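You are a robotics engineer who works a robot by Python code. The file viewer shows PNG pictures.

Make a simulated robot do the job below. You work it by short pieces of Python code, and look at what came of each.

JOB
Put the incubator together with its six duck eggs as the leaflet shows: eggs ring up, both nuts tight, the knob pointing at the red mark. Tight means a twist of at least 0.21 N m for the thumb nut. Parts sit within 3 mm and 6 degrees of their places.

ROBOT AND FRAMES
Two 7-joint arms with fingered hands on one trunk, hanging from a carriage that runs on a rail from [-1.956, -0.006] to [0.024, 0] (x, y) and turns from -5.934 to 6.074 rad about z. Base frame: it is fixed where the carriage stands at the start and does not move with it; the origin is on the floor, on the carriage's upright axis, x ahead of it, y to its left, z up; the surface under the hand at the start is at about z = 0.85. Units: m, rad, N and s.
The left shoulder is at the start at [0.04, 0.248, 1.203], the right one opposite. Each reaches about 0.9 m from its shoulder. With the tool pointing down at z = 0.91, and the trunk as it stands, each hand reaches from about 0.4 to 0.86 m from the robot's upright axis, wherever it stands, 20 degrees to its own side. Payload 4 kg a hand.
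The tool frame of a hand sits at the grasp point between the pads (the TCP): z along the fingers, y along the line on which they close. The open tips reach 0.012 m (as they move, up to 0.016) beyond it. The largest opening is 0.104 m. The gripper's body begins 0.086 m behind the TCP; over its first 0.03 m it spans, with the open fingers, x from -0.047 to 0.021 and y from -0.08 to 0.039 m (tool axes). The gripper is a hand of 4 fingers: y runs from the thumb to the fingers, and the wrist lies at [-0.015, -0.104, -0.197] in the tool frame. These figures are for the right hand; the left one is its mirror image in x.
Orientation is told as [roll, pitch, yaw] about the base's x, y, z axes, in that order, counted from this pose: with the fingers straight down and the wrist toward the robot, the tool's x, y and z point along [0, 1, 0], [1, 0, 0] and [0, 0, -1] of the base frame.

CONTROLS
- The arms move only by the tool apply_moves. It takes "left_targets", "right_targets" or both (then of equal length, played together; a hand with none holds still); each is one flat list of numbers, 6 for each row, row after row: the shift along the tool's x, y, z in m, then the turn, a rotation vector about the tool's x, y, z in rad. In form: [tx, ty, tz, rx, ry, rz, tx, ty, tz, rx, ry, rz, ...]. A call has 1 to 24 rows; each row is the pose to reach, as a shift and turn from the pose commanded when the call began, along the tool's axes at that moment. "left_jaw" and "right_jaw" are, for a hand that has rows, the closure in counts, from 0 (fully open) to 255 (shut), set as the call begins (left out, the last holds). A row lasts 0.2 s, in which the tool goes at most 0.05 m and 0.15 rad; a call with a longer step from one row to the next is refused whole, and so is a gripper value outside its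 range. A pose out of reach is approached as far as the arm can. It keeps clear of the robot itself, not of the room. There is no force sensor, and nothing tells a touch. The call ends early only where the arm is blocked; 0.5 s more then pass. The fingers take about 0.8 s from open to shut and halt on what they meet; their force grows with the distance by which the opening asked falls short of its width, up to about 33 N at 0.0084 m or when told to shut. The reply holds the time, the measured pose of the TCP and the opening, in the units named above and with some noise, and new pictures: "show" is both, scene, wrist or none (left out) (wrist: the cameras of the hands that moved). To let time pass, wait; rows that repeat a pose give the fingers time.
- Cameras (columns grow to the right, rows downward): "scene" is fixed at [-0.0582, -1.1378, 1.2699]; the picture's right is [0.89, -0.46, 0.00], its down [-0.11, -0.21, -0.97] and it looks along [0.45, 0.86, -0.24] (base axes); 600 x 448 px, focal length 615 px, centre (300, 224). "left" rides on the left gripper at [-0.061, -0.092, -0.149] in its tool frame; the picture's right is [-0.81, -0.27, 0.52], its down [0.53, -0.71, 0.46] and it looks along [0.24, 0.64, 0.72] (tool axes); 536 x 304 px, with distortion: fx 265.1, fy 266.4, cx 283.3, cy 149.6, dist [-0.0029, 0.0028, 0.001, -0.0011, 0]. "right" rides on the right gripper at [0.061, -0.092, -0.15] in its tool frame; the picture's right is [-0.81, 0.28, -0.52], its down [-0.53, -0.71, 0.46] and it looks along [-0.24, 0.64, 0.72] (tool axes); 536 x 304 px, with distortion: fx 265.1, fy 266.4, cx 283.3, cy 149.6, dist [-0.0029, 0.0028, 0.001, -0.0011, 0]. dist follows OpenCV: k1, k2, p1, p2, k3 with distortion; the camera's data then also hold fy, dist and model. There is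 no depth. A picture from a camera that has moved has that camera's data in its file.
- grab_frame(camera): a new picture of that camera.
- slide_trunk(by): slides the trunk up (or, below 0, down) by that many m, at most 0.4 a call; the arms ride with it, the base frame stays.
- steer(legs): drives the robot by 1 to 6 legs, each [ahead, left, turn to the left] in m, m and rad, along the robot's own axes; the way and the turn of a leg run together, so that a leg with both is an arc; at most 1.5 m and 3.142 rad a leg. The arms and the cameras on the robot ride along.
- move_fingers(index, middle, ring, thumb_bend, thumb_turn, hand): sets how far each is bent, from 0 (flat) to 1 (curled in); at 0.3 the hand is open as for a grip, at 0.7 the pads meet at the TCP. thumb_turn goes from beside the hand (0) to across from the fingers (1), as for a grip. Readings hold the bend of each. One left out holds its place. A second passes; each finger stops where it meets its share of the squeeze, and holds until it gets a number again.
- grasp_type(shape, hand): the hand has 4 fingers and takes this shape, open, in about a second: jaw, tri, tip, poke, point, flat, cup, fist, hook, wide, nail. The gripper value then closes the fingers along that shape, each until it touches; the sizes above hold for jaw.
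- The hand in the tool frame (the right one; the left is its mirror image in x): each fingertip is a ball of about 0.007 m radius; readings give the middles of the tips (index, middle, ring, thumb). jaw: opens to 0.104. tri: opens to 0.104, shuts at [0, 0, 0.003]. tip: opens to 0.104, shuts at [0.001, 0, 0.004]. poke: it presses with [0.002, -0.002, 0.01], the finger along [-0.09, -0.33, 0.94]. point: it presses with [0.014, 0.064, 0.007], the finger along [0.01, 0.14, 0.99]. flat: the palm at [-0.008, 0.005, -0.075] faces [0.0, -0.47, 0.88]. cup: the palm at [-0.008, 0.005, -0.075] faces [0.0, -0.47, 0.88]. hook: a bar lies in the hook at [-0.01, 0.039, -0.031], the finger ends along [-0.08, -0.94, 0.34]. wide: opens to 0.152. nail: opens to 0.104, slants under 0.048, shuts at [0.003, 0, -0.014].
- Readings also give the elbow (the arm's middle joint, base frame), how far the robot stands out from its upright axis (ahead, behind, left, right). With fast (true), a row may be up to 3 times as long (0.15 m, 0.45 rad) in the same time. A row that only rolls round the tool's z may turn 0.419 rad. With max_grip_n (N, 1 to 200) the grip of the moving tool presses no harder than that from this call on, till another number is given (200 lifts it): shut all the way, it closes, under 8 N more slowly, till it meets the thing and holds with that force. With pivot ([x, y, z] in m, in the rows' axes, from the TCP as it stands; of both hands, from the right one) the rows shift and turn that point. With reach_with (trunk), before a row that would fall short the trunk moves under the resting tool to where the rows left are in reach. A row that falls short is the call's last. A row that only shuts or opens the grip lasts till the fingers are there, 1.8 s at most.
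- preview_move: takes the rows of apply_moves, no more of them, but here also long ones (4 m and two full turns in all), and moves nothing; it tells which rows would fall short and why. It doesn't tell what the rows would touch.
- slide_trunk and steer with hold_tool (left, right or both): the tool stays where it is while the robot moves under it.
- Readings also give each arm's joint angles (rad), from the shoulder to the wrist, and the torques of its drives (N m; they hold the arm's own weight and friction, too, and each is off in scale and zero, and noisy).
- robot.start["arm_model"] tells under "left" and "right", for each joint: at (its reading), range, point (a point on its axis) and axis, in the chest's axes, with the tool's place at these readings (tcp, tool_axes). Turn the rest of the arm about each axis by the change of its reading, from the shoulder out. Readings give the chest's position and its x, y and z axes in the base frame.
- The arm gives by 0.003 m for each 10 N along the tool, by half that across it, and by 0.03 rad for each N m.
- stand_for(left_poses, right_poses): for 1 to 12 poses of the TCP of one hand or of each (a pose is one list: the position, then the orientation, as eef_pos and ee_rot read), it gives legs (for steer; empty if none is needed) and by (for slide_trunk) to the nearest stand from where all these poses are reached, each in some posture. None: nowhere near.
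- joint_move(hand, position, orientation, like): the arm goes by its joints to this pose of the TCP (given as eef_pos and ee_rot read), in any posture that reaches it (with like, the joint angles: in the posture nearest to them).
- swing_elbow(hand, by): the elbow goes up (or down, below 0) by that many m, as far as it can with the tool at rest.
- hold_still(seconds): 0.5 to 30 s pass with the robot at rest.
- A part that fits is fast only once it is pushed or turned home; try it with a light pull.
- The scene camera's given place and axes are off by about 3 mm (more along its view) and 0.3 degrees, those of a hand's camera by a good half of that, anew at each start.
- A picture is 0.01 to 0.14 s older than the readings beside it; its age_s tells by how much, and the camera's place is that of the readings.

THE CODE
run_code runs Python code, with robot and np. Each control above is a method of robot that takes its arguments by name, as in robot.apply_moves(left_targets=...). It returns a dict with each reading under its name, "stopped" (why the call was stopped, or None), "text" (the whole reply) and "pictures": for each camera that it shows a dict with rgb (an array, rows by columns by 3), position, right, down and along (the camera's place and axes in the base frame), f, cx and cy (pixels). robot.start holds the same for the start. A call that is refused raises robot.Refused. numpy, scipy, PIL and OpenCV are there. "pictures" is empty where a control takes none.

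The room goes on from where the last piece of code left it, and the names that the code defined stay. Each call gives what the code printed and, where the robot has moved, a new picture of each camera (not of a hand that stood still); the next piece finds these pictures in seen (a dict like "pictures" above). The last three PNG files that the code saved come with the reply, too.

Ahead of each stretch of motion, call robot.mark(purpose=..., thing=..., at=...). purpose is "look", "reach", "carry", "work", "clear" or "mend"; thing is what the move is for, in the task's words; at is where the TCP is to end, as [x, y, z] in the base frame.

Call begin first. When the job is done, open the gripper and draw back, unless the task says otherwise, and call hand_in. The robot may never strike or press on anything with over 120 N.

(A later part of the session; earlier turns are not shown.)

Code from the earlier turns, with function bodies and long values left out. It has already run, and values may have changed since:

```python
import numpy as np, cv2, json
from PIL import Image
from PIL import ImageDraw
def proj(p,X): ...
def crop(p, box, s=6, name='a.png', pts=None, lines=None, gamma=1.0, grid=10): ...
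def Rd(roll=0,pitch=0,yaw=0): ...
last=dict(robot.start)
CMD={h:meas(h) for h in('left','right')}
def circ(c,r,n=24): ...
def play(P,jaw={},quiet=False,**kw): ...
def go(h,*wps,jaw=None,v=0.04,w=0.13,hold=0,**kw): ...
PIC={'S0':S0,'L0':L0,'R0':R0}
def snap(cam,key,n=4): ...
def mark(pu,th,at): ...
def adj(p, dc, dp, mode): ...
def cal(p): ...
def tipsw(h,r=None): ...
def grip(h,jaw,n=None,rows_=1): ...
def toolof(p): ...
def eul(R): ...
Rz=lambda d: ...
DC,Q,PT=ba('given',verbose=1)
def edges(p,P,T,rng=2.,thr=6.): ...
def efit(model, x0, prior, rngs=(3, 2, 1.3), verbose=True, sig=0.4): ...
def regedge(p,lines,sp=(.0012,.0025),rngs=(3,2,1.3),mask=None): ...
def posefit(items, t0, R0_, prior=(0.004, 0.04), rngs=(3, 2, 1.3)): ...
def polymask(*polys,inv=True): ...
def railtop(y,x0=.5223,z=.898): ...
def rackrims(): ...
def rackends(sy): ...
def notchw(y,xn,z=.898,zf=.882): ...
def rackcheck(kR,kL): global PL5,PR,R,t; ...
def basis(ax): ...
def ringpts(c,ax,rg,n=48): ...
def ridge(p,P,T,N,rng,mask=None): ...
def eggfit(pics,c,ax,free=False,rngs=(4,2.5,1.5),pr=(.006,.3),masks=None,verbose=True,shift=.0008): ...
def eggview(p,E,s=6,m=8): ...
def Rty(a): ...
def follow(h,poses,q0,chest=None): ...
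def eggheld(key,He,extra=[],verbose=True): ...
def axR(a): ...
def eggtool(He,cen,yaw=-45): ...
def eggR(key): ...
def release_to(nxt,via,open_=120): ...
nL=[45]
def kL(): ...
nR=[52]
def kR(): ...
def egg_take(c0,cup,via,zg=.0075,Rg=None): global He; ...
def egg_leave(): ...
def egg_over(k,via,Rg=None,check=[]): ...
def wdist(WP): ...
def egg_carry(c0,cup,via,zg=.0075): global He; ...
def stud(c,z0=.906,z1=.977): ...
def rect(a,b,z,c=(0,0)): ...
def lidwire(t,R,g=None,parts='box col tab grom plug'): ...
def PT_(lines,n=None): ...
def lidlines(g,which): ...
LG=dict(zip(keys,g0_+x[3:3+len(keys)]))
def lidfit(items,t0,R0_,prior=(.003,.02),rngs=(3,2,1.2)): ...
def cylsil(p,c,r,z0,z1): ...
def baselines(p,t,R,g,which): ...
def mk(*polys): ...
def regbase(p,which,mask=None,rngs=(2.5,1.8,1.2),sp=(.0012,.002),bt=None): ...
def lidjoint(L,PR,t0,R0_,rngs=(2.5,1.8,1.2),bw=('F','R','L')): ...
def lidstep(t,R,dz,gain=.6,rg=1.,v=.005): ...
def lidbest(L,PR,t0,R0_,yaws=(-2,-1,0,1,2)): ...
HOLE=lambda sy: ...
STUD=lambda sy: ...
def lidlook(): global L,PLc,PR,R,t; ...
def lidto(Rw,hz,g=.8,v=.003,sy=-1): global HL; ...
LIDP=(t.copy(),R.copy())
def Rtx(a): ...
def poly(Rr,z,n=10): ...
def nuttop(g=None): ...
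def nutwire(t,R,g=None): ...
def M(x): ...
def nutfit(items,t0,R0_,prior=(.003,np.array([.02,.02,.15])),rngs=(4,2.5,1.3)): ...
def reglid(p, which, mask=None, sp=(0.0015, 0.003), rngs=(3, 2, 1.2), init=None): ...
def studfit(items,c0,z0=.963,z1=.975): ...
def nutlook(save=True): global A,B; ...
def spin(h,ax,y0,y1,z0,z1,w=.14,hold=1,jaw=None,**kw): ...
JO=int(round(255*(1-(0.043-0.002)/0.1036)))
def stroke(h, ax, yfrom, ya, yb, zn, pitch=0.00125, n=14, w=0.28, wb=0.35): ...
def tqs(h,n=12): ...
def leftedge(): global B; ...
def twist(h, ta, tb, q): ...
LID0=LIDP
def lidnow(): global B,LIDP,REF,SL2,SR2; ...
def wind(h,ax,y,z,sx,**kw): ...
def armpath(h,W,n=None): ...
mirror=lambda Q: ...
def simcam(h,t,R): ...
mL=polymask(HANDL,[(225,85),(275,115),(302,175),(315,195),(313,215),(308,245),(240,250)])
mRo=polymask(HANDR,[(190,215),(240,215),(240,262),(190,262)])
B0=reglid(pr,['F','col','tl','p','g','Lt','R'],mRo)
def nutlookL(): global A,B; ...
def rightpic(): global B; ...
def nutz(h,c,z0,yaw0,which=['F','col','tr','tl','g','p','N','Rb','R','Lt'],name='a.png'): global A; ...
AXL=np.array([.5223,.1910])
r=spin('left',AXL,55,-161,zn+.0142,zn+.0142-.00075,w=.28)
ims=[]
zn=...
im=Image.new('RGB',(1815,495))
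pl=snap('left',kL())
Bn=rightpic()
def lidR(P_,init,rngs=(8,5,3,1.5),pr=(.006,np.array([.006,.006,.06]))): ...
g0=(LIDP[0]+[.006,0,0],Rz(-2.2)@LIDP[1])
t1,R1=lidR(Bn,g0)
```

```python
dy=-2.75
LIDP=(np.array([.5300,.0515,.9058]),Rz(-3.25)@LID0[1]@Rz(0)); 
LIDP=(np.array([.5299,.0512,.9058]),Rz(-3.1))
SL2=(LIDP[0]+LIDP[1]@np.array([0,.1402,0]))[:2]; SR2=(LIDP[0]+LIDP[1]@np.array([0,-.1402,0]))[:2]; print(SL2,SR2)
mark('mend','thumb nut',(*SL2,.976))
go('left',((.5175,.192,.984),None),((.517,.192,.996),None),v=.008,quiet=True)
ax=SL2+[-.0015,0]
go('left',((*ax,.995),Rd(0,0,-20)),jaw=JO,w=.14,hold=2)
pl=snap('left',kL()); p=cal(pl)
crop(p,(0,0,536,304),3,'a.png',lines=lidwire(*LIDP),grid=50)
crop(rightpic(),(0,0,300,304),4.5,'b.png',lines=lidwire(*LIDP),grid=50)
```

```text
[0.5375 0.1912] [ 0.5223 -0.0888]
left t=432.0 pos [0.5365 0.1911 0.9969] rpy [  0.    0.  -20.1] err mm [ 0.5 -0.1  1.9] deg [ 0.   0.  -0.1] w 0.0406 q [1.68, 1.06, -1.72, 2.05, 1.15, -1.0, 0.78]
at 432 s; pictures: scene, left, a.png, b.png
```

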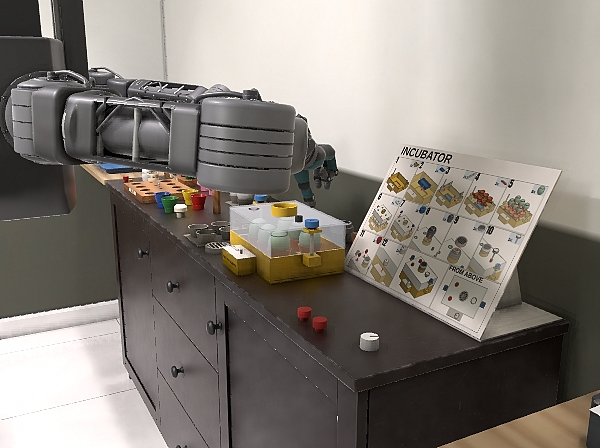

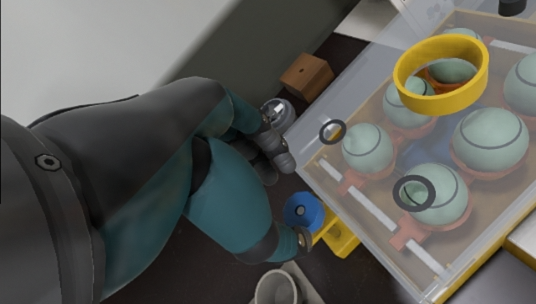

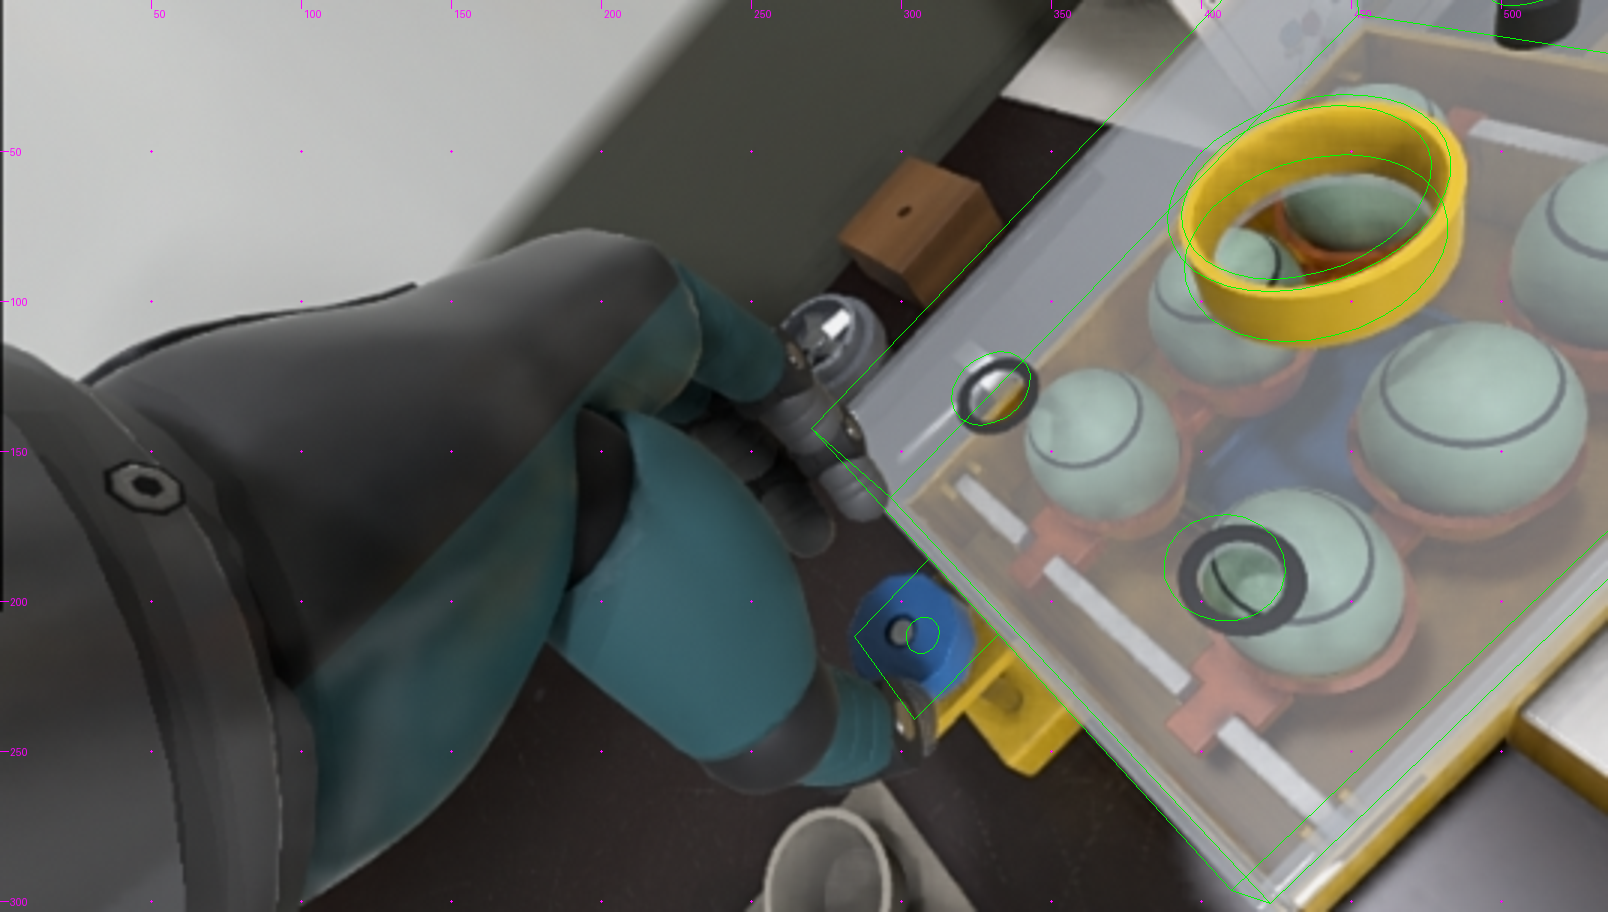

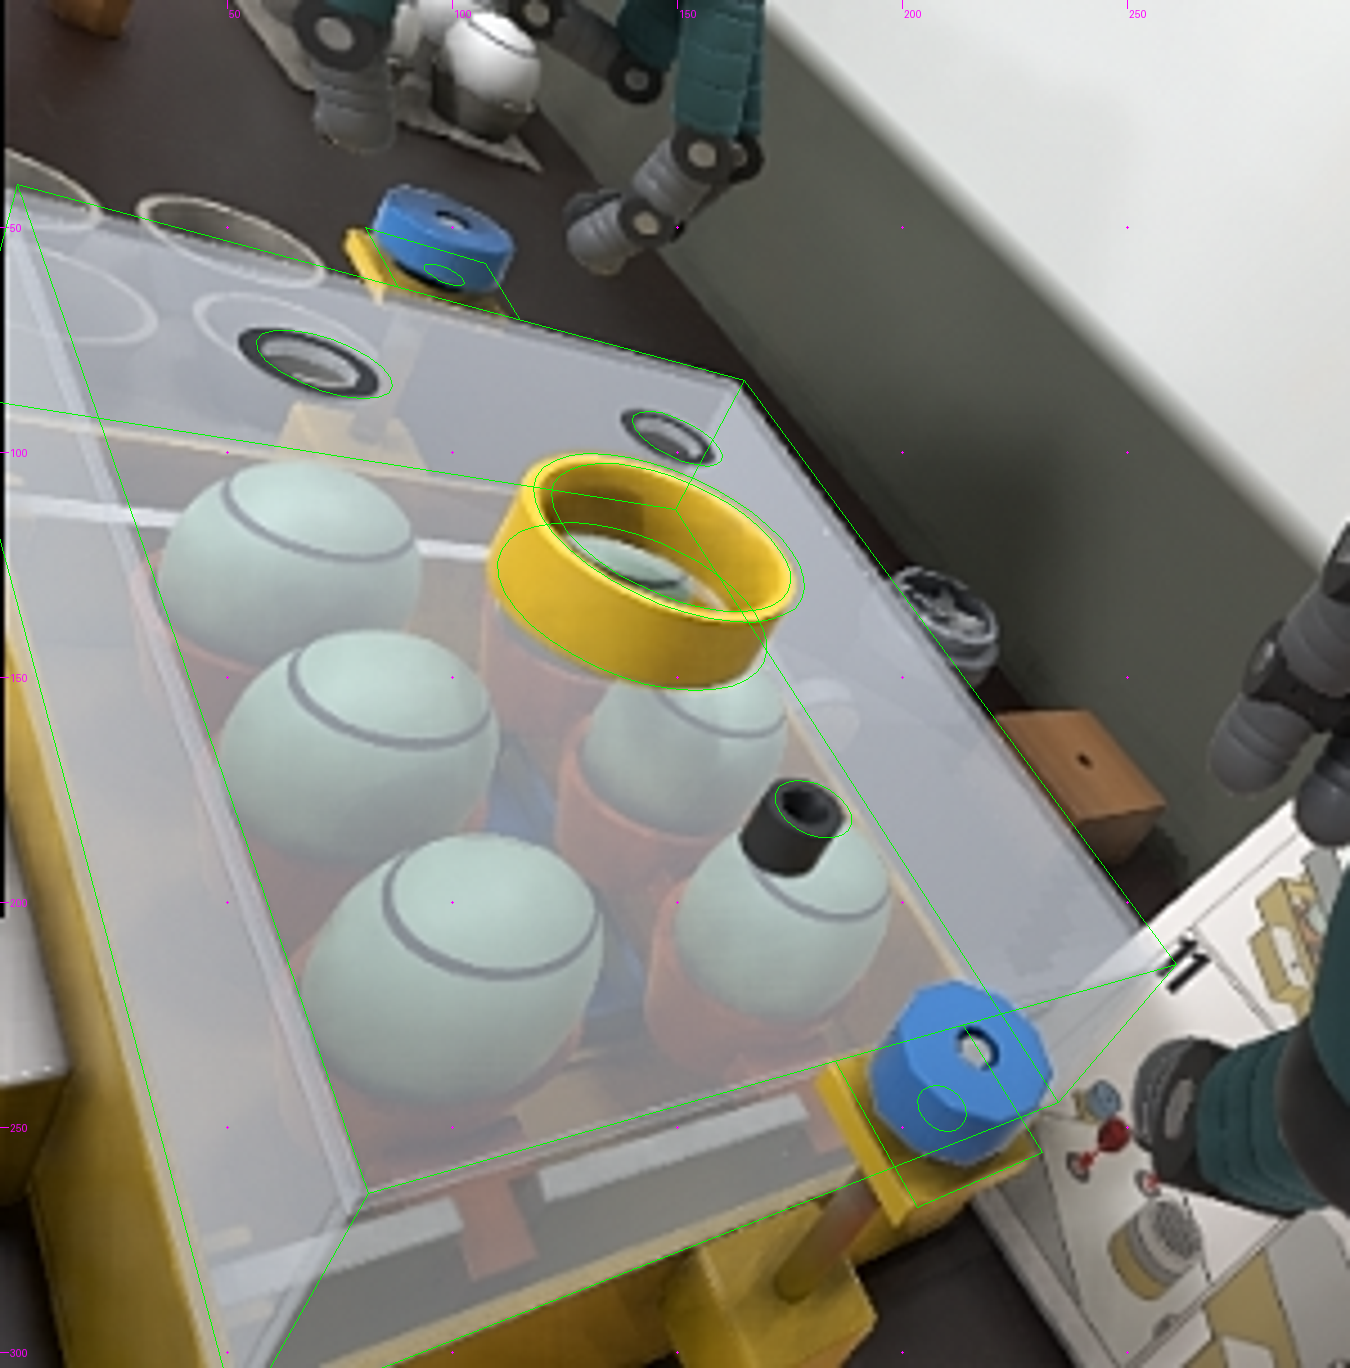

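```python
pr=snap('right',kR())
def lidjoint(items,init,rngs=(7,4,2.5,1.3)):
    S=[]
    for p,w_,m in items:
        P_,T_=PT_(lidlines(LG,w_)); k=m(proj(cal(p),init[0]+P_@init[1].T)); S.append((p,P_[k],T_[k]))
    def M(x):
        R=Rz(np.degrees(x[2]))@init[1]; t=init[0]+np.r_[x[:2],0]
        return [(adj(p,DC[p['cam']],x[3+6*i:9+6*i],'given'),t+P_@R.T,T_@R.T) for i,(p,P_,T_) in enumerate(S)]
    x=efit(M,np.zeros(3+6*len(S)),[.005,.005,.03]+([.001]*3+[.0025]*3)*len(S),rngs)
    print((x*1000).round(1)); return (init[0]+np.r_[x[:2],0],Rz(np.degrees(x[2]))@init[1]),[m[0] for m in M(x)]
LIDP,(A,B0)=lidjoint([(pl,['F','col','p','N','Lt'],mL),(pr,['F','col','p','g','Lt','R'],mRo)],(LIDP[0]+[-.002,0,0],Rz(-2.7)))
print(LIDP[0],eul(LIDP[1]))
SL2=(LIDP[0]+LIDP[1]@np.array([0,.1402,0]))[:2]; SR2=(LIDP[0]+LIDP[1]@np.array([0,-.1402,0]))[:2]; print(SL2,SR2)
mo=polymask([(290,225),(312,225),(312,260),(280,260)])
best=[]
for y0 in (0,12,24):
    t,R=nutfit([(A,mo),(B0,None)],np.r_[SL2,.961],Rz(y0),prior=(.002,np.array([.005,.005,.2]))); print(t,eul(R))
print('tool',toolof(A)[0],CMD['left'][0])
crop(A,(260,170,350,260),10,'a.png',lines=nutwire(t,R)+lidwire(*LIDP,parts='tab'))
crop(B0,(65,25,135,80),14,'b.png',lines=nutwire(t,R)+lidwire(*LIDP,parts='tab'),gamma=.8)
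```

```text
n [(215, 255, 0.2), (255, 256, 0.14)]
sd [0.0008 0.0008 0.0022 0.0006 0.0007 0.0006 0.0017 0.0018 0.0019 0.0007 0.0006 0.0008 0.0016 0.0017 0.0013]
[-0.9  0.5  5.8 -0.7 -0.1  0.4  0.3  0.8 -2.5  0.1  0.1 -0.8  0.9  1.5 -1. ]
[0.527  0.0517 0.9058] [ 0.   0.  -2.4]
[0.5328 0.1918] [ 0.5212 -0.0884]
n [(58, 60, 0.23), (70, 70, 0.17)]
sd [0.0002 0.0002 0.0002 0.0048 0.0048 0.0506]
[0.5331 0.1922 0.9624] [ 0.  -0.1  5.2]
n [(56, 60, 0.25), (70, 70, 0.16)]
sd [0.0002 0.0002 0.0002 0.0048 0.0048 0.0521]
[0.5331 0.1922 0.9624] [ 0.  -0.1  9. ]
n [(56, 59, 0.33), (70, 70, 0.17)]
sd [0.0002 0.0002 0.0002 0.0048 0.0048 0.0538]
[0.5329 0.1923 0.9624] [ 0.  -0.1 20.1]
tool [0.5346 0.1921 0.9954] [0.536  0.1912 0.995 ]
at 432 s; pictures: a.png, b.png
```

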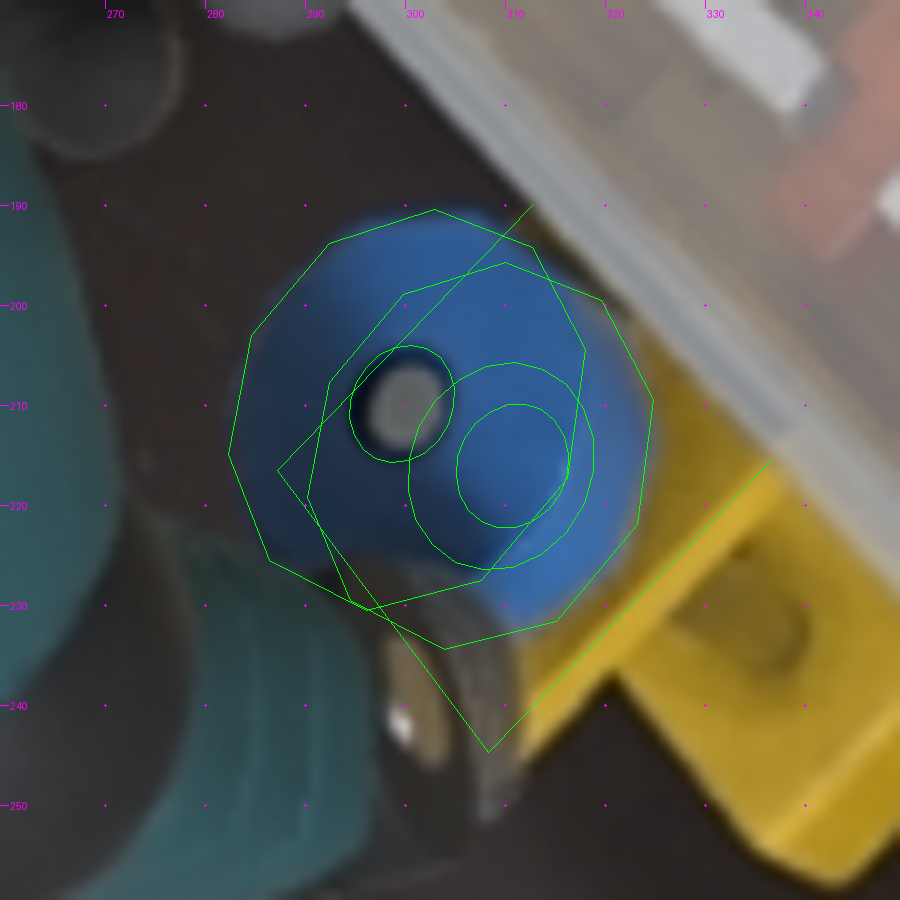

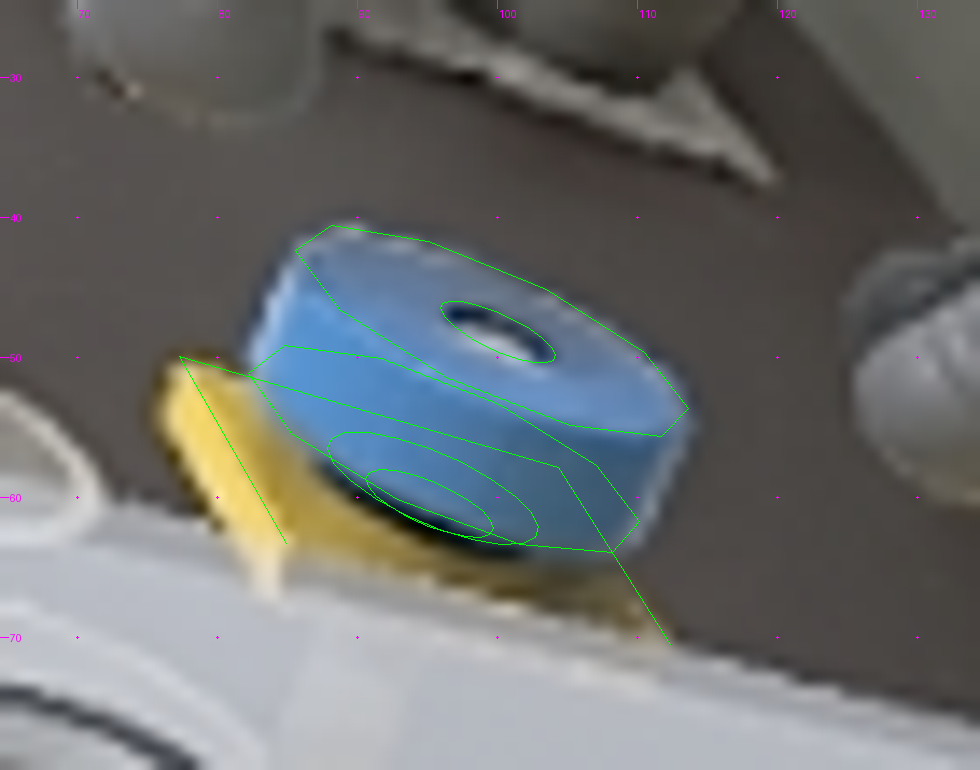

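```python
def nutyaw(items,c,z0,y0s=range(0,36,3)):
    # scan the turn of the decagon, by the edge residuals of its top and lower rim
    res=[]
    for y0 in y0s:
        tot=0
        for p,m in items:
            P_,T_=PT_(nuttop()[:-1]); R=Rz(y0); P_=np.r_[c,z0]+P_@R.T; T_=T_@R.T
            if m is not None: k=m(proj(p,P_)); P_,T_=P_[k],T_[k]
            e=edges(p,P_,T_,1.5); r=((proj(p,P_)-e[0])*e[1]).sum(1)[e[2]]; tot+=np.mean(np.minimum(np.abs(r-np.median(r)),.8))
        res.append(tot)
    print(dict(zip(y0s,np.round(res,2)))); return list(y0s)[int(np.argmin(res))]
yw=nutyaw([(A,mo)],t[:2],t[2]); print(yw)
t,R=nutfit([(A,mo),(B0,None)],t,Rz(yw),prior=(.002,np.array([.005,.005,.2]))); yw=eul(R)[2]; print(t,yw)
crop(A,(260,170,350,260),10,'a.png',lines=nutwire(t,R))
NL=(t,yw)
```

```text
{0: np.float64(0.37), 3: np.float64(0.3), 6: np.float64(0.29), 9: np.float64(0.3), 12: np.float64(0.32), 15: np.float64(0.35), 18: np.float64(0.37), 21: np.float64(0.39), 24: np.float64(0.39), 27: np.float64(0.4), 30: np.float64(0.41), 33: np.float64(0.36)}
6
n [(57, 61, 0.24), (70, 70, 0.16)]
sd [0.0002 0.0002 0.0002 0.0048 0.0048 0.052 ]
[0.5331 0.1923 0.9624] 7.2
at 432 s; pictures: a.png
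```

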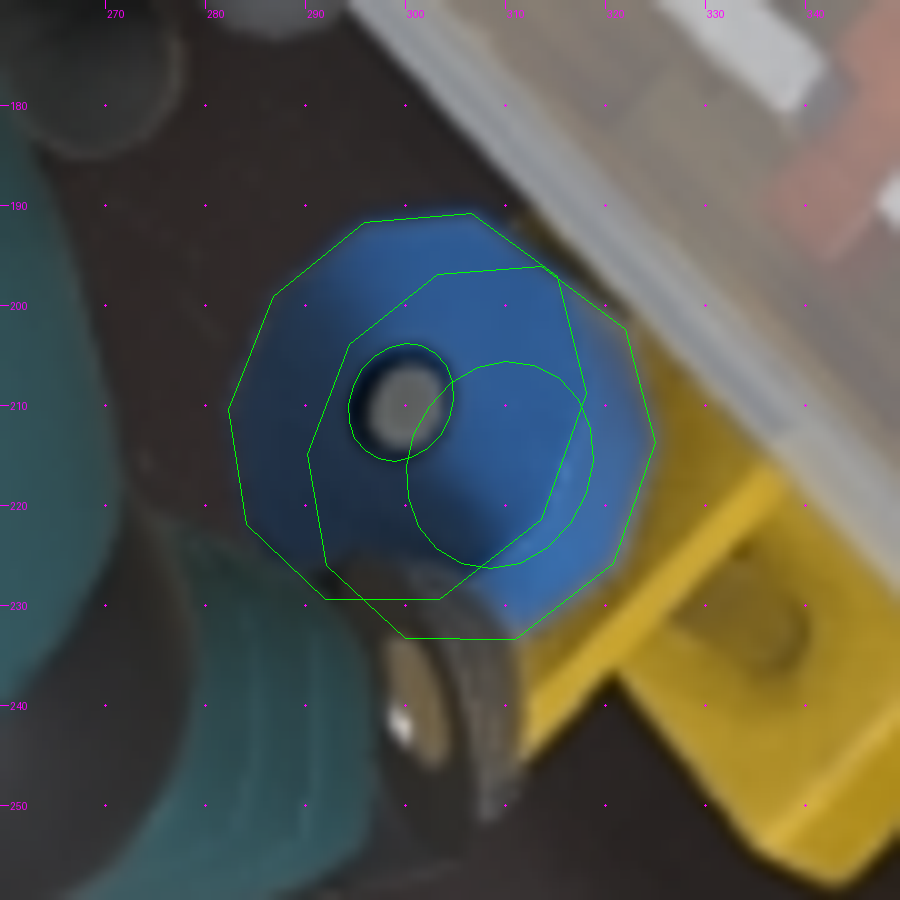

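```python
AXL=np.array([.5331,.1906]); z=.9757; SL2=t[:2].copy()
mark('work','thumb nut',(*AXL,z))
go('left',((*AXL,.99),Rd(0,0,-11)),((*AXL,z),Rd(0,0,-11)),v=.008,hold=2); t_free=last['left_joint torques']
r=grip('left',255,28); twist('left',r['left_joint torques'],t_free,r['left_joint angles']); t_g=r['left_joint torques']
r=wind('left',AXL,-29,z,0.0); print(r['left_joint torques'],r['left_fingertips']); twist('left',r['left_joint torques'],t_free,r['left_joint angles'])
t,yw=nutz('left',SL2,.962,3,which=['F','col','p','N','Lt'])
Bn=rightpic(); a,b=lidR(Bn,LIDP,(4,2.5,1.5)); print(a,eul(b))
crop(Bn,(65,25,135,80),14,'b.png',lines=nutwire(t,Rz(yw)),gamma=.8)
```

```text
left t=433.3 pos [0.5332 0.1914 0.976 ] rpy [ -0.1  -0.1 -10.9] err mm [0.1 0.8 0.3] deg [-0.1 -0.   0.1] w 0.0406 q [1.63, 1.04, -1.73, 2.08, 1.0, -1.07, 1.02]
left t=434.8 pos [0.5331 0.191  0.9756] rpy [ -0.1  -0.1 -11. ] err mm [ 0.   0.4 -0.1] deg [-0.1 -0.  -0. ] w 0.0208 q [1.63, 1.04, -1.73, 2.08, 1.0, -1.07, 1.02]
tips [[-0.0083, 0.0162, 0.0043], [0.0069, 0.018, 0.0037], [0.0254, -0.0069, -0.0602], [-0.0004, -0.0175, 0.0034]] [0.63, 0.62, 0.98, 0.61, 1.0]
wrench by the hand [-1.98  1.43  2.62  0.01  0.04 -0.05] sd [0.67 0.48 0.77 0.07 0.08 0.06]
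left t=436.5 pos [0.5335 0.1916 0.9756] rpy [  0.2  -0.1 -28.4] err mm [ 0.4  1.  -0.1] deg [ 0.1 -0.1  0.6] w 0.0184 q [1.63, 1.08, -1.74, 2.03, 1.2, -0.89, 0.6]
[15.37, -1.67, 9.46, 3.19, 0.05, 0.96, -0.22] [[-0.0078, 0.0169, 0.0041], [0.0102, 0.0153, 0.0029], [0.0261, -0.0033, -0.0667], [-0.0051, -0.018, 0.0032]]
wrench by the hand [-3.06 -1.57  2.7   0.02  0.03 -0.32] sd [0.66 0.51 0.77 0.07 0.08 0.07]
n [(209, 251, 0.18)]
sd [0.0004 0.0005 0.0003 0.0019 0.002  0.0016]
reg [ 0.5 -0.2  1.2  1.2  0.7 -5.5]
n [(46, 49, 0.26)]
sd [0.0003 0.0001 0.0004 0.0626]
nut [0.5331 0.1921 0.9616] yaw 5.7 tool [0.5313 0.1926 0.9744] cmd [0.5331 0.1906 0.9757]
n [(255, 256, 0.11)]
sd [0.0004 0.0005 0.0004 0.0017 0.0018 0.0025]
[0.5281 0.0523 0.9054] [-0.  -0.  -2.4]
at 437 s; pictures: scene, left, a.png, b.png
```

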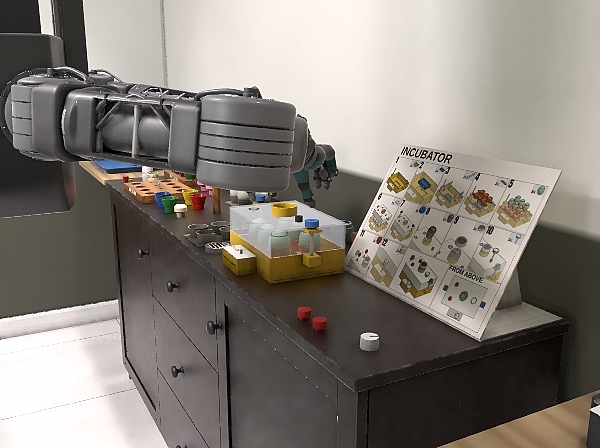

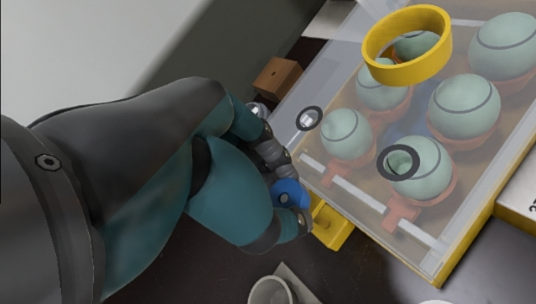

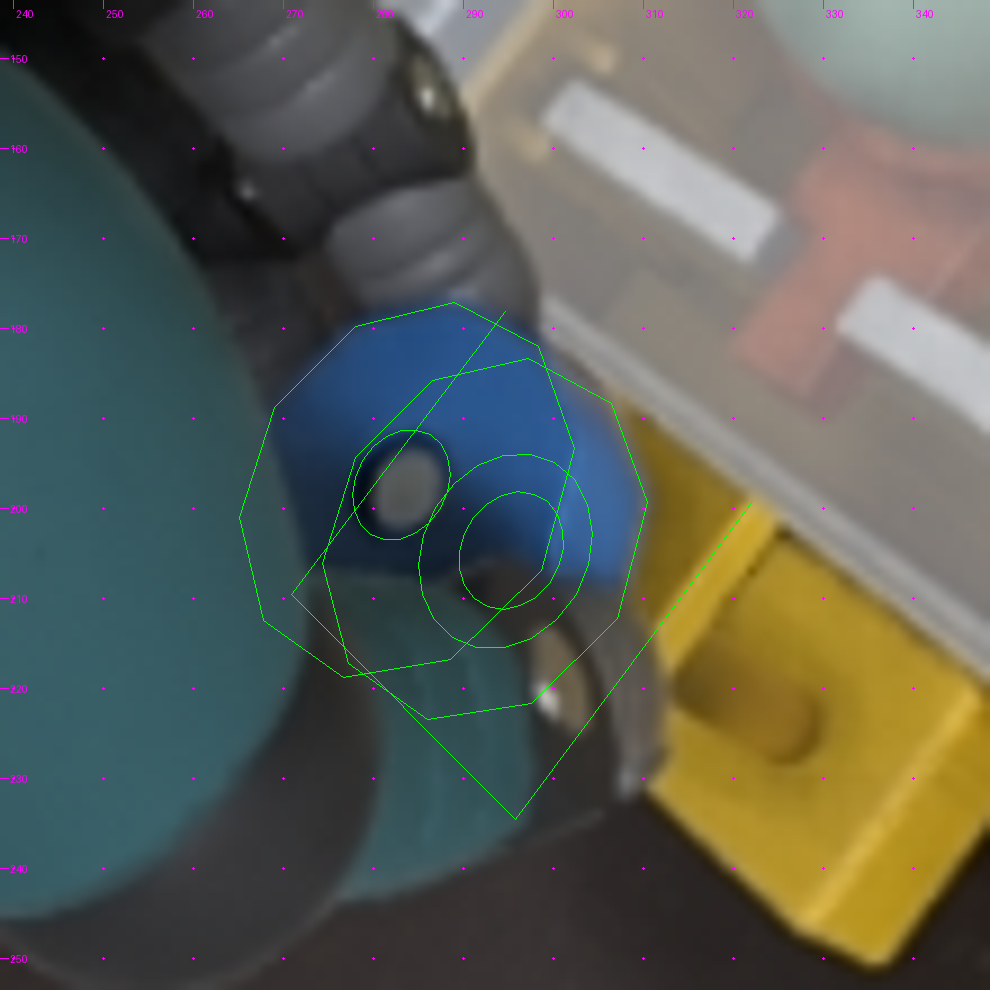

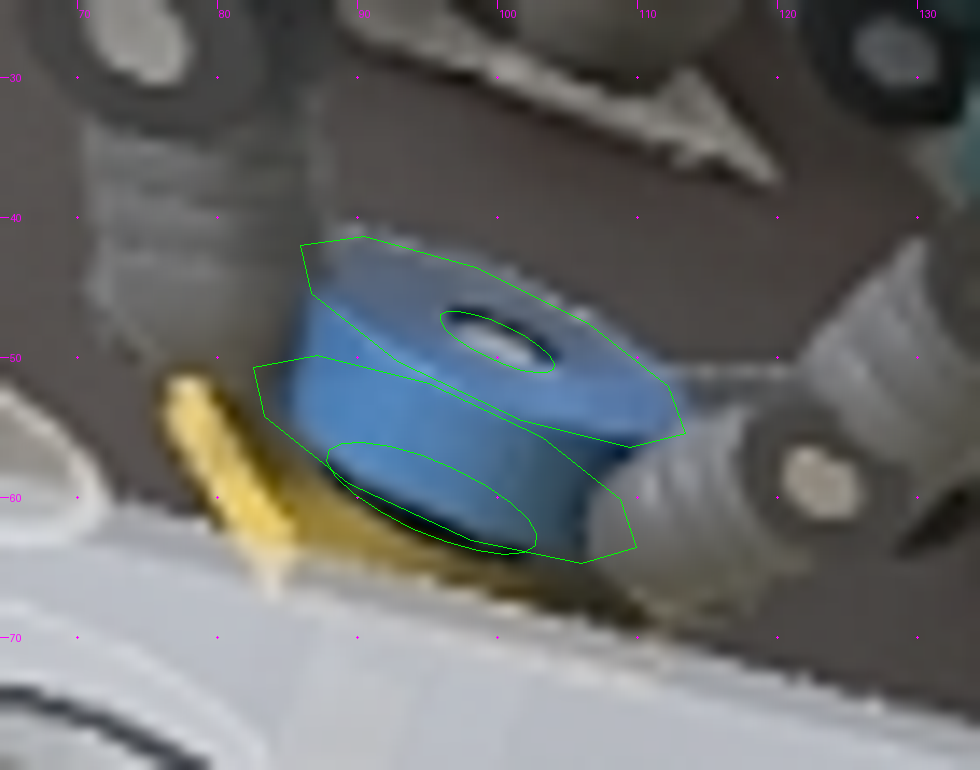

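```python
r=wind('left',AXL,-37,z,0.0); ta=r['left_joint torques']; print(ta,r['left_fingertips']); twist('left',ta,t_free,r['left_joint angles'])
t,yw=nutz('left',SL2,.962,3,which=['F','col','p','N','Lt'],name=None)
mark('clear','thumb nut',(*AXL,1.0))
r=play({'left':[CMD['left']]*2},{'left':JO}); twist('left',ta,r['left_joint torques'],r['left_joint angles'])
t,yw=nutz('left',SL2,.962,yw,which=['F','col','p','N','Lt']); NUTL=(t,yw)
Bn=rightpic(); a,b=lidR(Bn,LIDP,(4,2.5,1.5)); print(a,eul(b))
crop(Bn,(170,200,260,290),10,'b.png',gamma=.9)
```

```text
left t=437.7 pos [0.5331 0.1911 0.9756] rpy [  0.1   0.  -36.2] err mm [ 0.   0.5 -0.1] deg [ 0.  -0.   0.8] w 0.0182 q [1.62, 1.09, -1.72, 2.0, 1.32, -0.85, 0.37]
[15.09, -1.12, 8.75, 3.1, -0.1, 0.86, -0.52] [[-0.0071, 0.0172, 0.0035], [0.0112, 0.0143, 0.0028], [0.0261, -0.0033, -0.0667], [-0.0051, -0.018, 0.0032]]
wrench by the hand [-2.24 -0.91  1.48 -0.02  0.02 -0.67] sd [0.63 0.52 0.75 0.07 0.08 0.07]
n [(218, 248, 0.15)]
sd [0.0004 0.0005 0.0003 0.002  0.0018 0.0016]
reg [ 0.9  0.3  0.7  1.5  1.8 -4.4]
n [(44, 49, 0.26)]
sd [0.0003 0.0002 0.0004 0.067 ]
nut [0.5331 0.1921 0.9618] yaw 4.8 tool [0.5311 0.1924 0.9745] cmd [0.5331 0.1906 0.9757]
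left t=439.1 pos [0.5319 0.1913 0.975 ] rpy [  0.2   0.  -36.8] err mm [-1.2  0.7 -0.7] deg [ 0.1 -0.1  0.2] w 0.0415 q [1.62, 1.09, -1.72, 1.99, 1.33, -0.84, 0.35]
wrench by the hand [-0.3  -0.77 -0.18  0.04 -0.05 -0.42] sd [0.63 0.52 0.75 0.07 0.08 0.07]
n [(218, 247, 0.16)]
sd [0.0004 0.0005 0.0003 0.0021 0.0018 0.0016]
reg [-0.6  1.   0.4  1.1 -0.2 -4.8]
n [(47, 48, 0.32)]
sd [0.0003 0.0001 0.0004 0.0649]
nut [0.533  0.192  0.9617] yaw 7.9 tool [0.531  0.192  0.9742] cmd [0.5331 0.1906 0.9757]
n [(256, 256, 0.14)]
sd [0.0004 0.0005 0.0004 0.0017 0.0019 0.0025]
[0.5279 0.0527 0.9054] [-0.  -0.  -2.4]
at 439 s; pictures: scene, left, a.png, b.png
```

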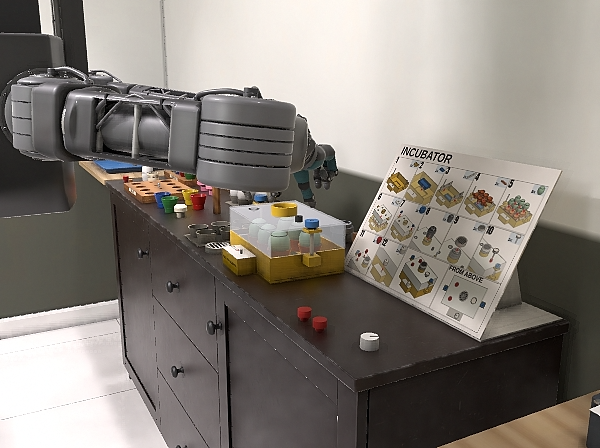

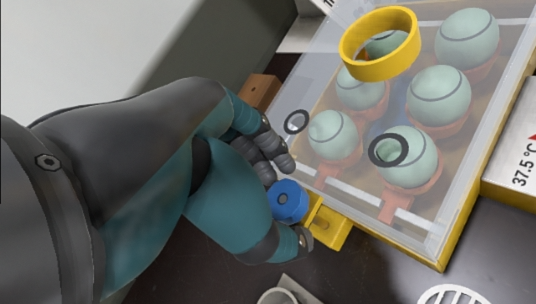

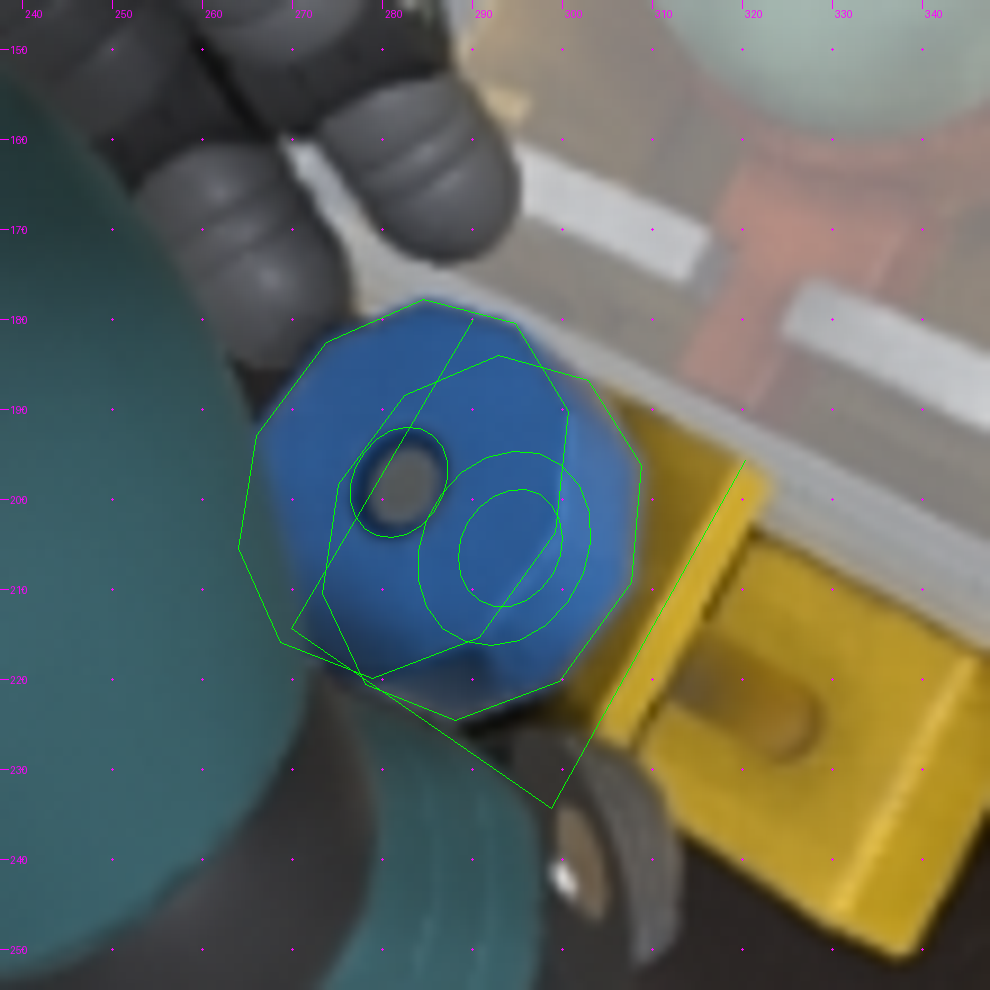

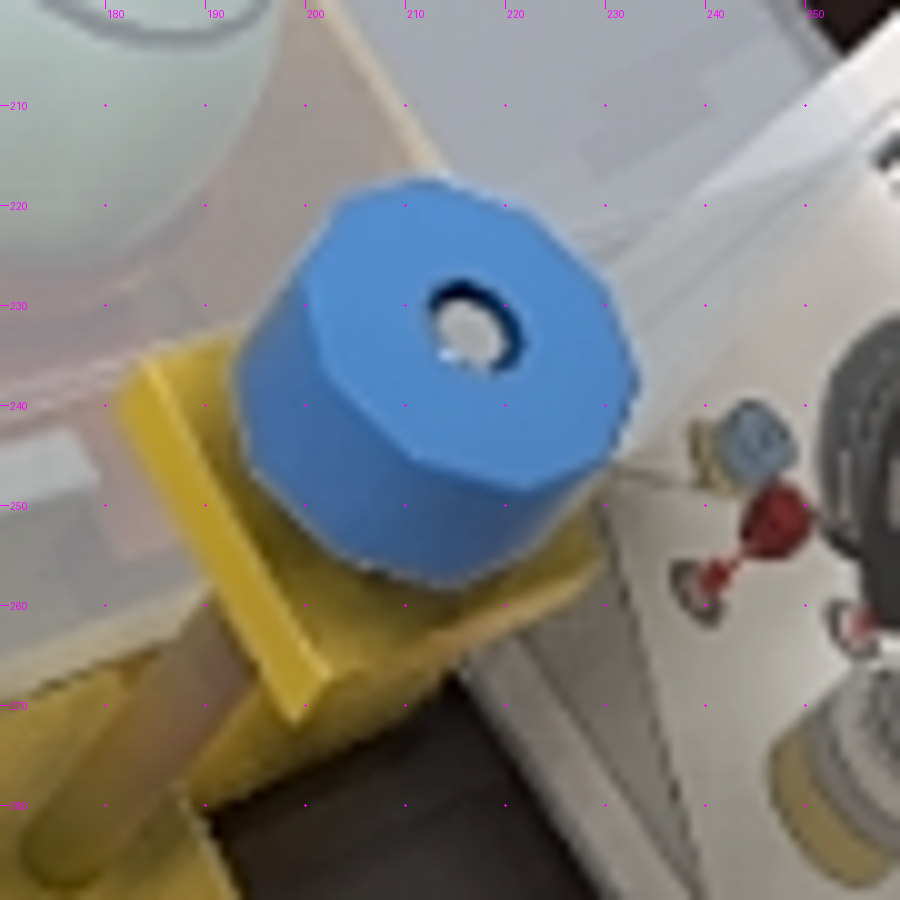

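```python
print(nL,nR)
cands=[]
for k,p in PIC.items():
    if p['cam']=='scene': continue
    q=cal(p); u=proj(q,np.array([[.734,.14,.88]]))[0]; d=np.linalg.norm(np.array(q['position'])-[.734,.14,.88])
    if 25<u[0]<510 and 25<u[1]<280: cands.append((round(d,3),k,u.round()))
cands.sort(key=lambda x:x[0]); print(cands[:40])
ims=[]
for d,k,u in cands[:24]:
    im=crop(PIC[k],(u[0]-45,u[1]-45,u[0]+45,u[1]+45),3.6,None,grid=0,gamma=.75); ImageDraw.Draw(im).text((3,3),k,fill=(255,255,0)); ims.append(im)
im=Image.new('RGB',(324*6,324*4)); [im.paste(m,(324*(i%6),324*(i//6))) for i,m in enumerate(ims)]; im.save('a.png')
```

```text
[116] [117]
[(np.float64(0.32), 'R42', array([255.,  38.])), (np.float64(0.322), 'R41', array([252.,  40.])), (np.float64(0.331), 'R40', array([246.,  49.])), (np.float64(0.335), 'L111', array([484.,  62.])), (np.float64(0.343), 'L43', array([180., 194.])), (np.float64(0.344), 'R43', array([241.,  61.])), (np.float64(0.347), 'L48', array([154., 243.])), (np.float64(0.352), 'R6', array([265.,  31.])), (np.float64(0.374), 'R9', array([246.,  53.])), (np.float64(0.375), 'L41', array([225.,  64.])), (np.float64(0.397), 'L40', array([246.,  83.])), (np.float64(0.399), 'L114', array([253., 122.])), (np.float64(0.401), 'L42', array([250.,  87.])), (np.float64(0.401), 'L115', array([241., 136.])), (np.float64(0.401), 'L116', array([238., 138.])), (np.float64(0.406), 'L113', array([276., 117.])), (np.float64(0.409), 'L71', array([261., 166.])), (np.float64(0.41), 'L65', array([127., 226.])), (np.float64(0.413), 'L108', array([241., 136.])), (np.float64(0.414), 'L83', array([235., 132.])), (np.float64(0.417), 'L107', array([243., 137.])), (np.float64(0.42), 'L106', array([245., 139.])), (np.float64(0.422), 'L70', array([ 99., 273.])), (np.float64(0.422), 'L105',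 array([246., 138.])), (np.float64(0.424), 'L58', array([380., 238.])), (np.float64(0.424), 'L59', array([368., 241.])), (np.float64(0.425), 'L82', array([241., 136.])), (np.float64(0.427), 'L46', array([198.,  67.])), (np.float64(0.427), 'L60', array([380., 239.])), (np.float64(0.427), 'L76', array([241., 137.])), (np.float64(0.427), 'L81', array([243., 139.])), (np.float64(0.428), 'L77', array([241., 137.])), (np.float64(0.429), 'L75', array([242., 136.])), (np.float64(0.429), 'L79', array([245., 139.])), (np.float64(0.43), 'L80', array([245., 140.])), (np.float64(0.431), 'L78', array([248., 139.])), (np.float64(0.435), 'L74', array([246., 139.])), (np.float64(0.444), 'L47', array([222.,  87.])), (np.float64(0.446), 'L44', array([220.,  86.])), (np.float64(0.45), 'L66', array([174., 232.]))]
at 439 s; pictures: a.png
```

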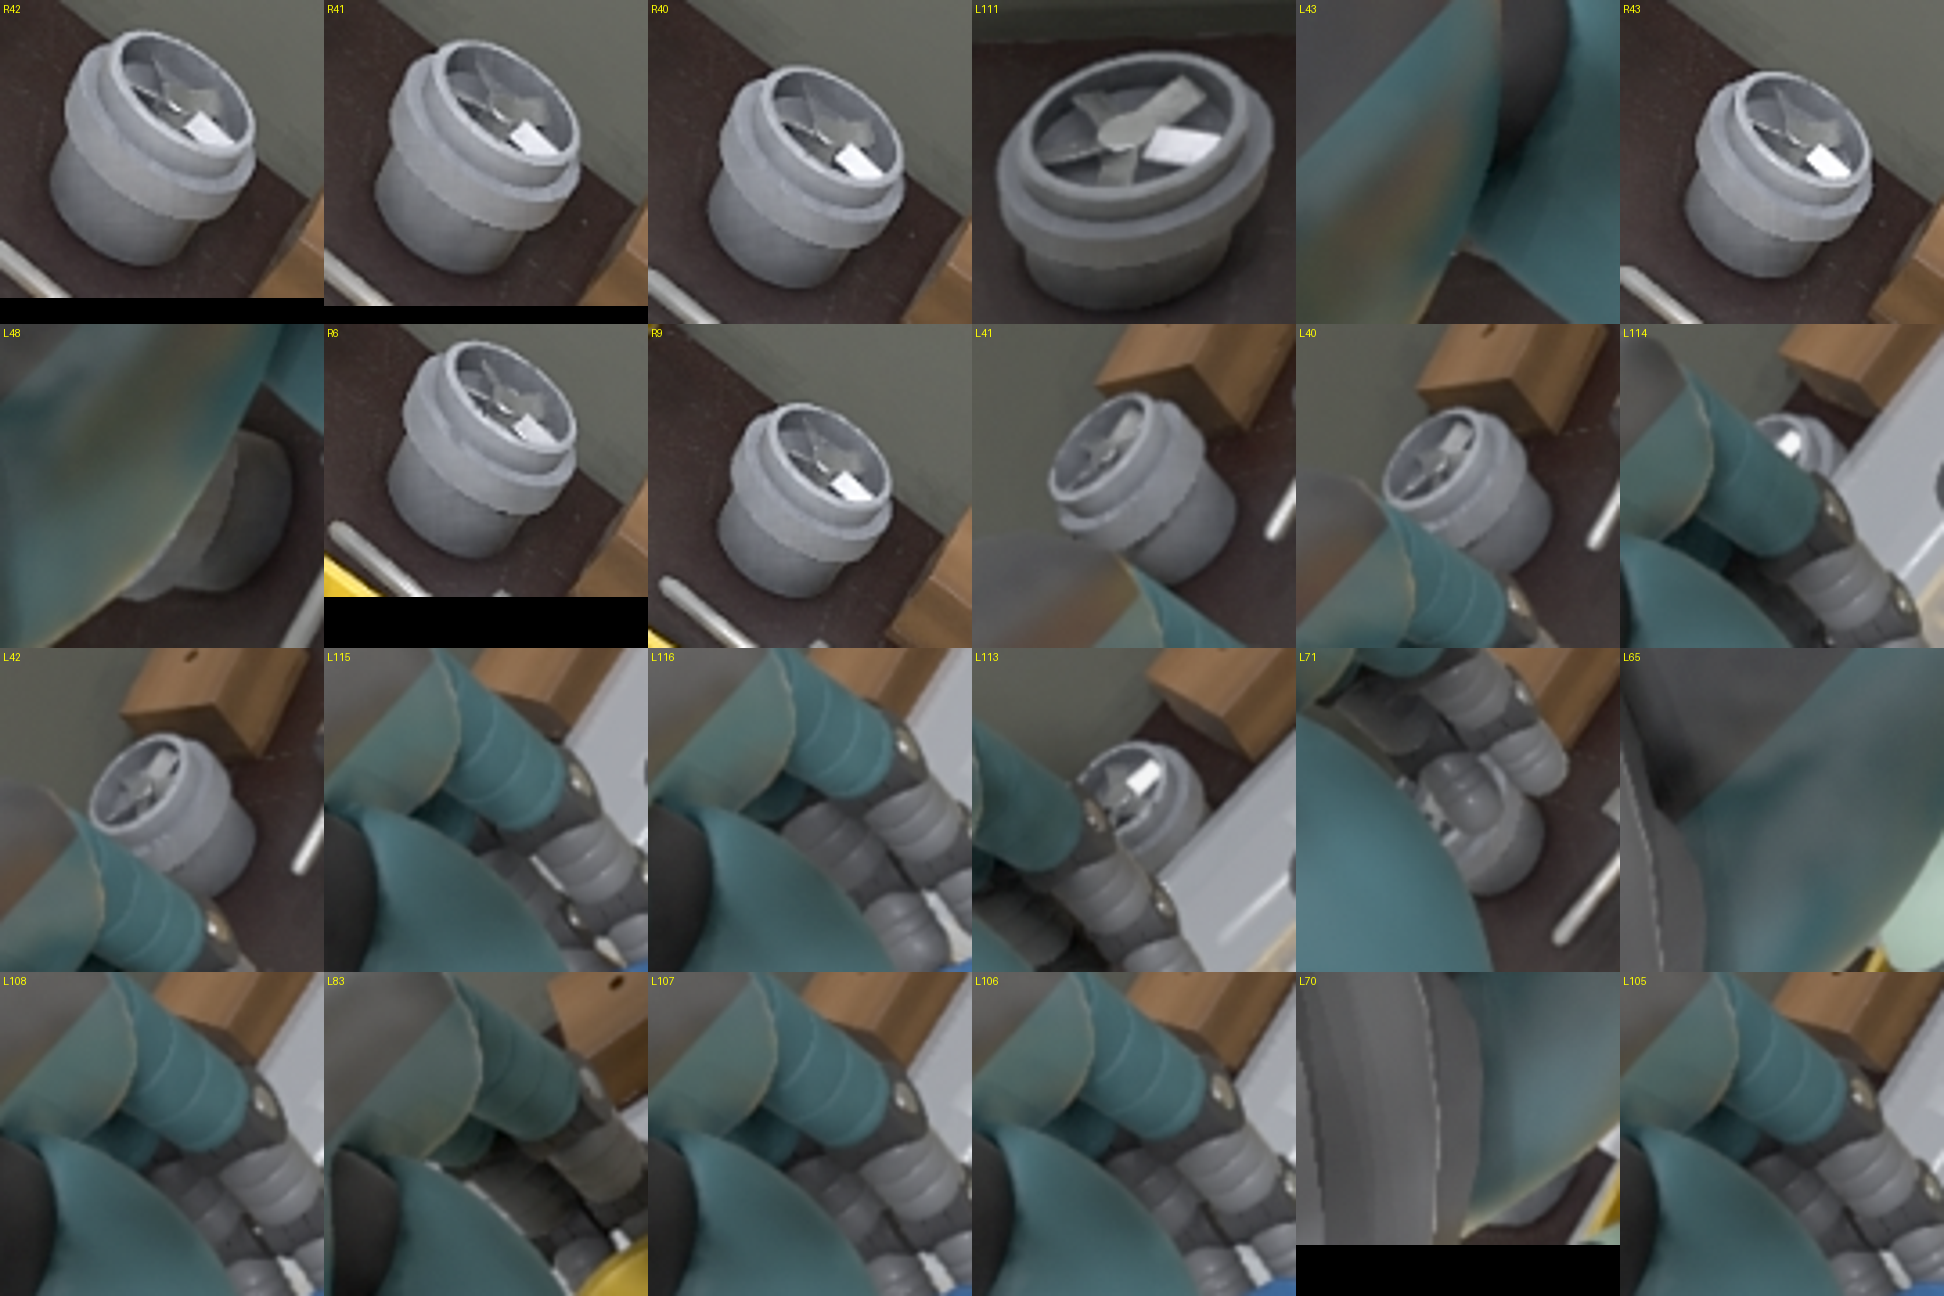

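```python
def arc(r,z,a0,a1,n=24): return [(r*np.cos(a),r*np.sin(a),z) for a in np.linspace(a0,a1,n)]
def arcPT(r,z,a0,a1,n):
    a=np.linspace(a0,a1,n); return np.c_[r*np.cos(a),r*np.sin(a),np.full(n,z)],np.c_[-np.sin(a),np.cos(a),np.zeros(n)]
def silPT(r,z0,z1,a,d,n=6):
    o=[];b=np.arccos(min(r/d,1))
    P_=np.concatenate([np.c_[np.full(n,r*np.cos(a+s*b)),np.full(n,r*np.sin(a+s*b)),np.linspace(z0,z1,n)] for s in(1,-1)])
    return P_,np.tile([0,0,1.],(2*n,1))
def fanPT(p,t,R,g,parts='tfbs'):
    v=R.T@(np.array(p['position'])-t); a=np.arctan2(v[1],v[0]); d=np.hypot(v[0],v[1]); L=[]
    if 't' in parts: L+=[arcPT(g['r3'],g['h3'],a,a+2*np.pi*35/36,36),arcPT(g['r4'],g['h3'],a,a+2*np.pi*35/36,36)]
    if 'f' in parts: L+=[arcPT(g['r2'],g['h2'],a-1.9,a+1.9,24),arcPT(g['r2'],g['h1'],a-1.4,a+1.4,20),silPT(g['r2'],g['h1']+.002,g['h2']-.002,a,d,4)]
    if 'b' in parts: L+=[arcPT(g['r1'],0,a-1.3,a+1.3,20)]
    if 's' in parts: L+=[silPT(g['r1'],.002,g['h1']*.45,a,d,5)]
    P_=np.concatenate([l[0] for l in L]); T_=np.concatenate([l[1] for l in L]); return t+P_@R.T,T_@R.T
def fanwire(t,R,g=None):
    g=g or FG; L=[circ((0,0,z),r,36) for r,z in[(g['r3'],g['h3']),(g['r4'],g['h3']),(g['r2'],g['h2']),(g['r2'],g['h1']),(g['r1'],0)]]
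    return [[t+R@np.array(q) for q in l] for l in L]
FG=dict(r1=.025,h1=.03,r2=.031,h2=.044,r3=.025,r4=.022,h3=.052); FT=np.array([.734,.14,.85])
keys=['R42','R40','L111','L41']; V=[cal(PIC[k]) for k in keys]
def showfan(V,t,name='a.png'):
    ims=[]
    for p in V:
        u=proj(p,(t+[0,0,.03])[None])[0]; ims.append(crop(p,(u[0]-45,u[1]-45,u[0]+45,u[1]+45),5.4,None,lines=fanwire(t,np.eye(3)),gamma=.75))
    im=Image.new('RGB',(490*len(ims),490)); [im.paste(m,(490*i,0)) for i,m in enumerate(ims)]; im.save(name)
showfan(V,FT)
```

```text
at 439 s; pictures: a.png
```

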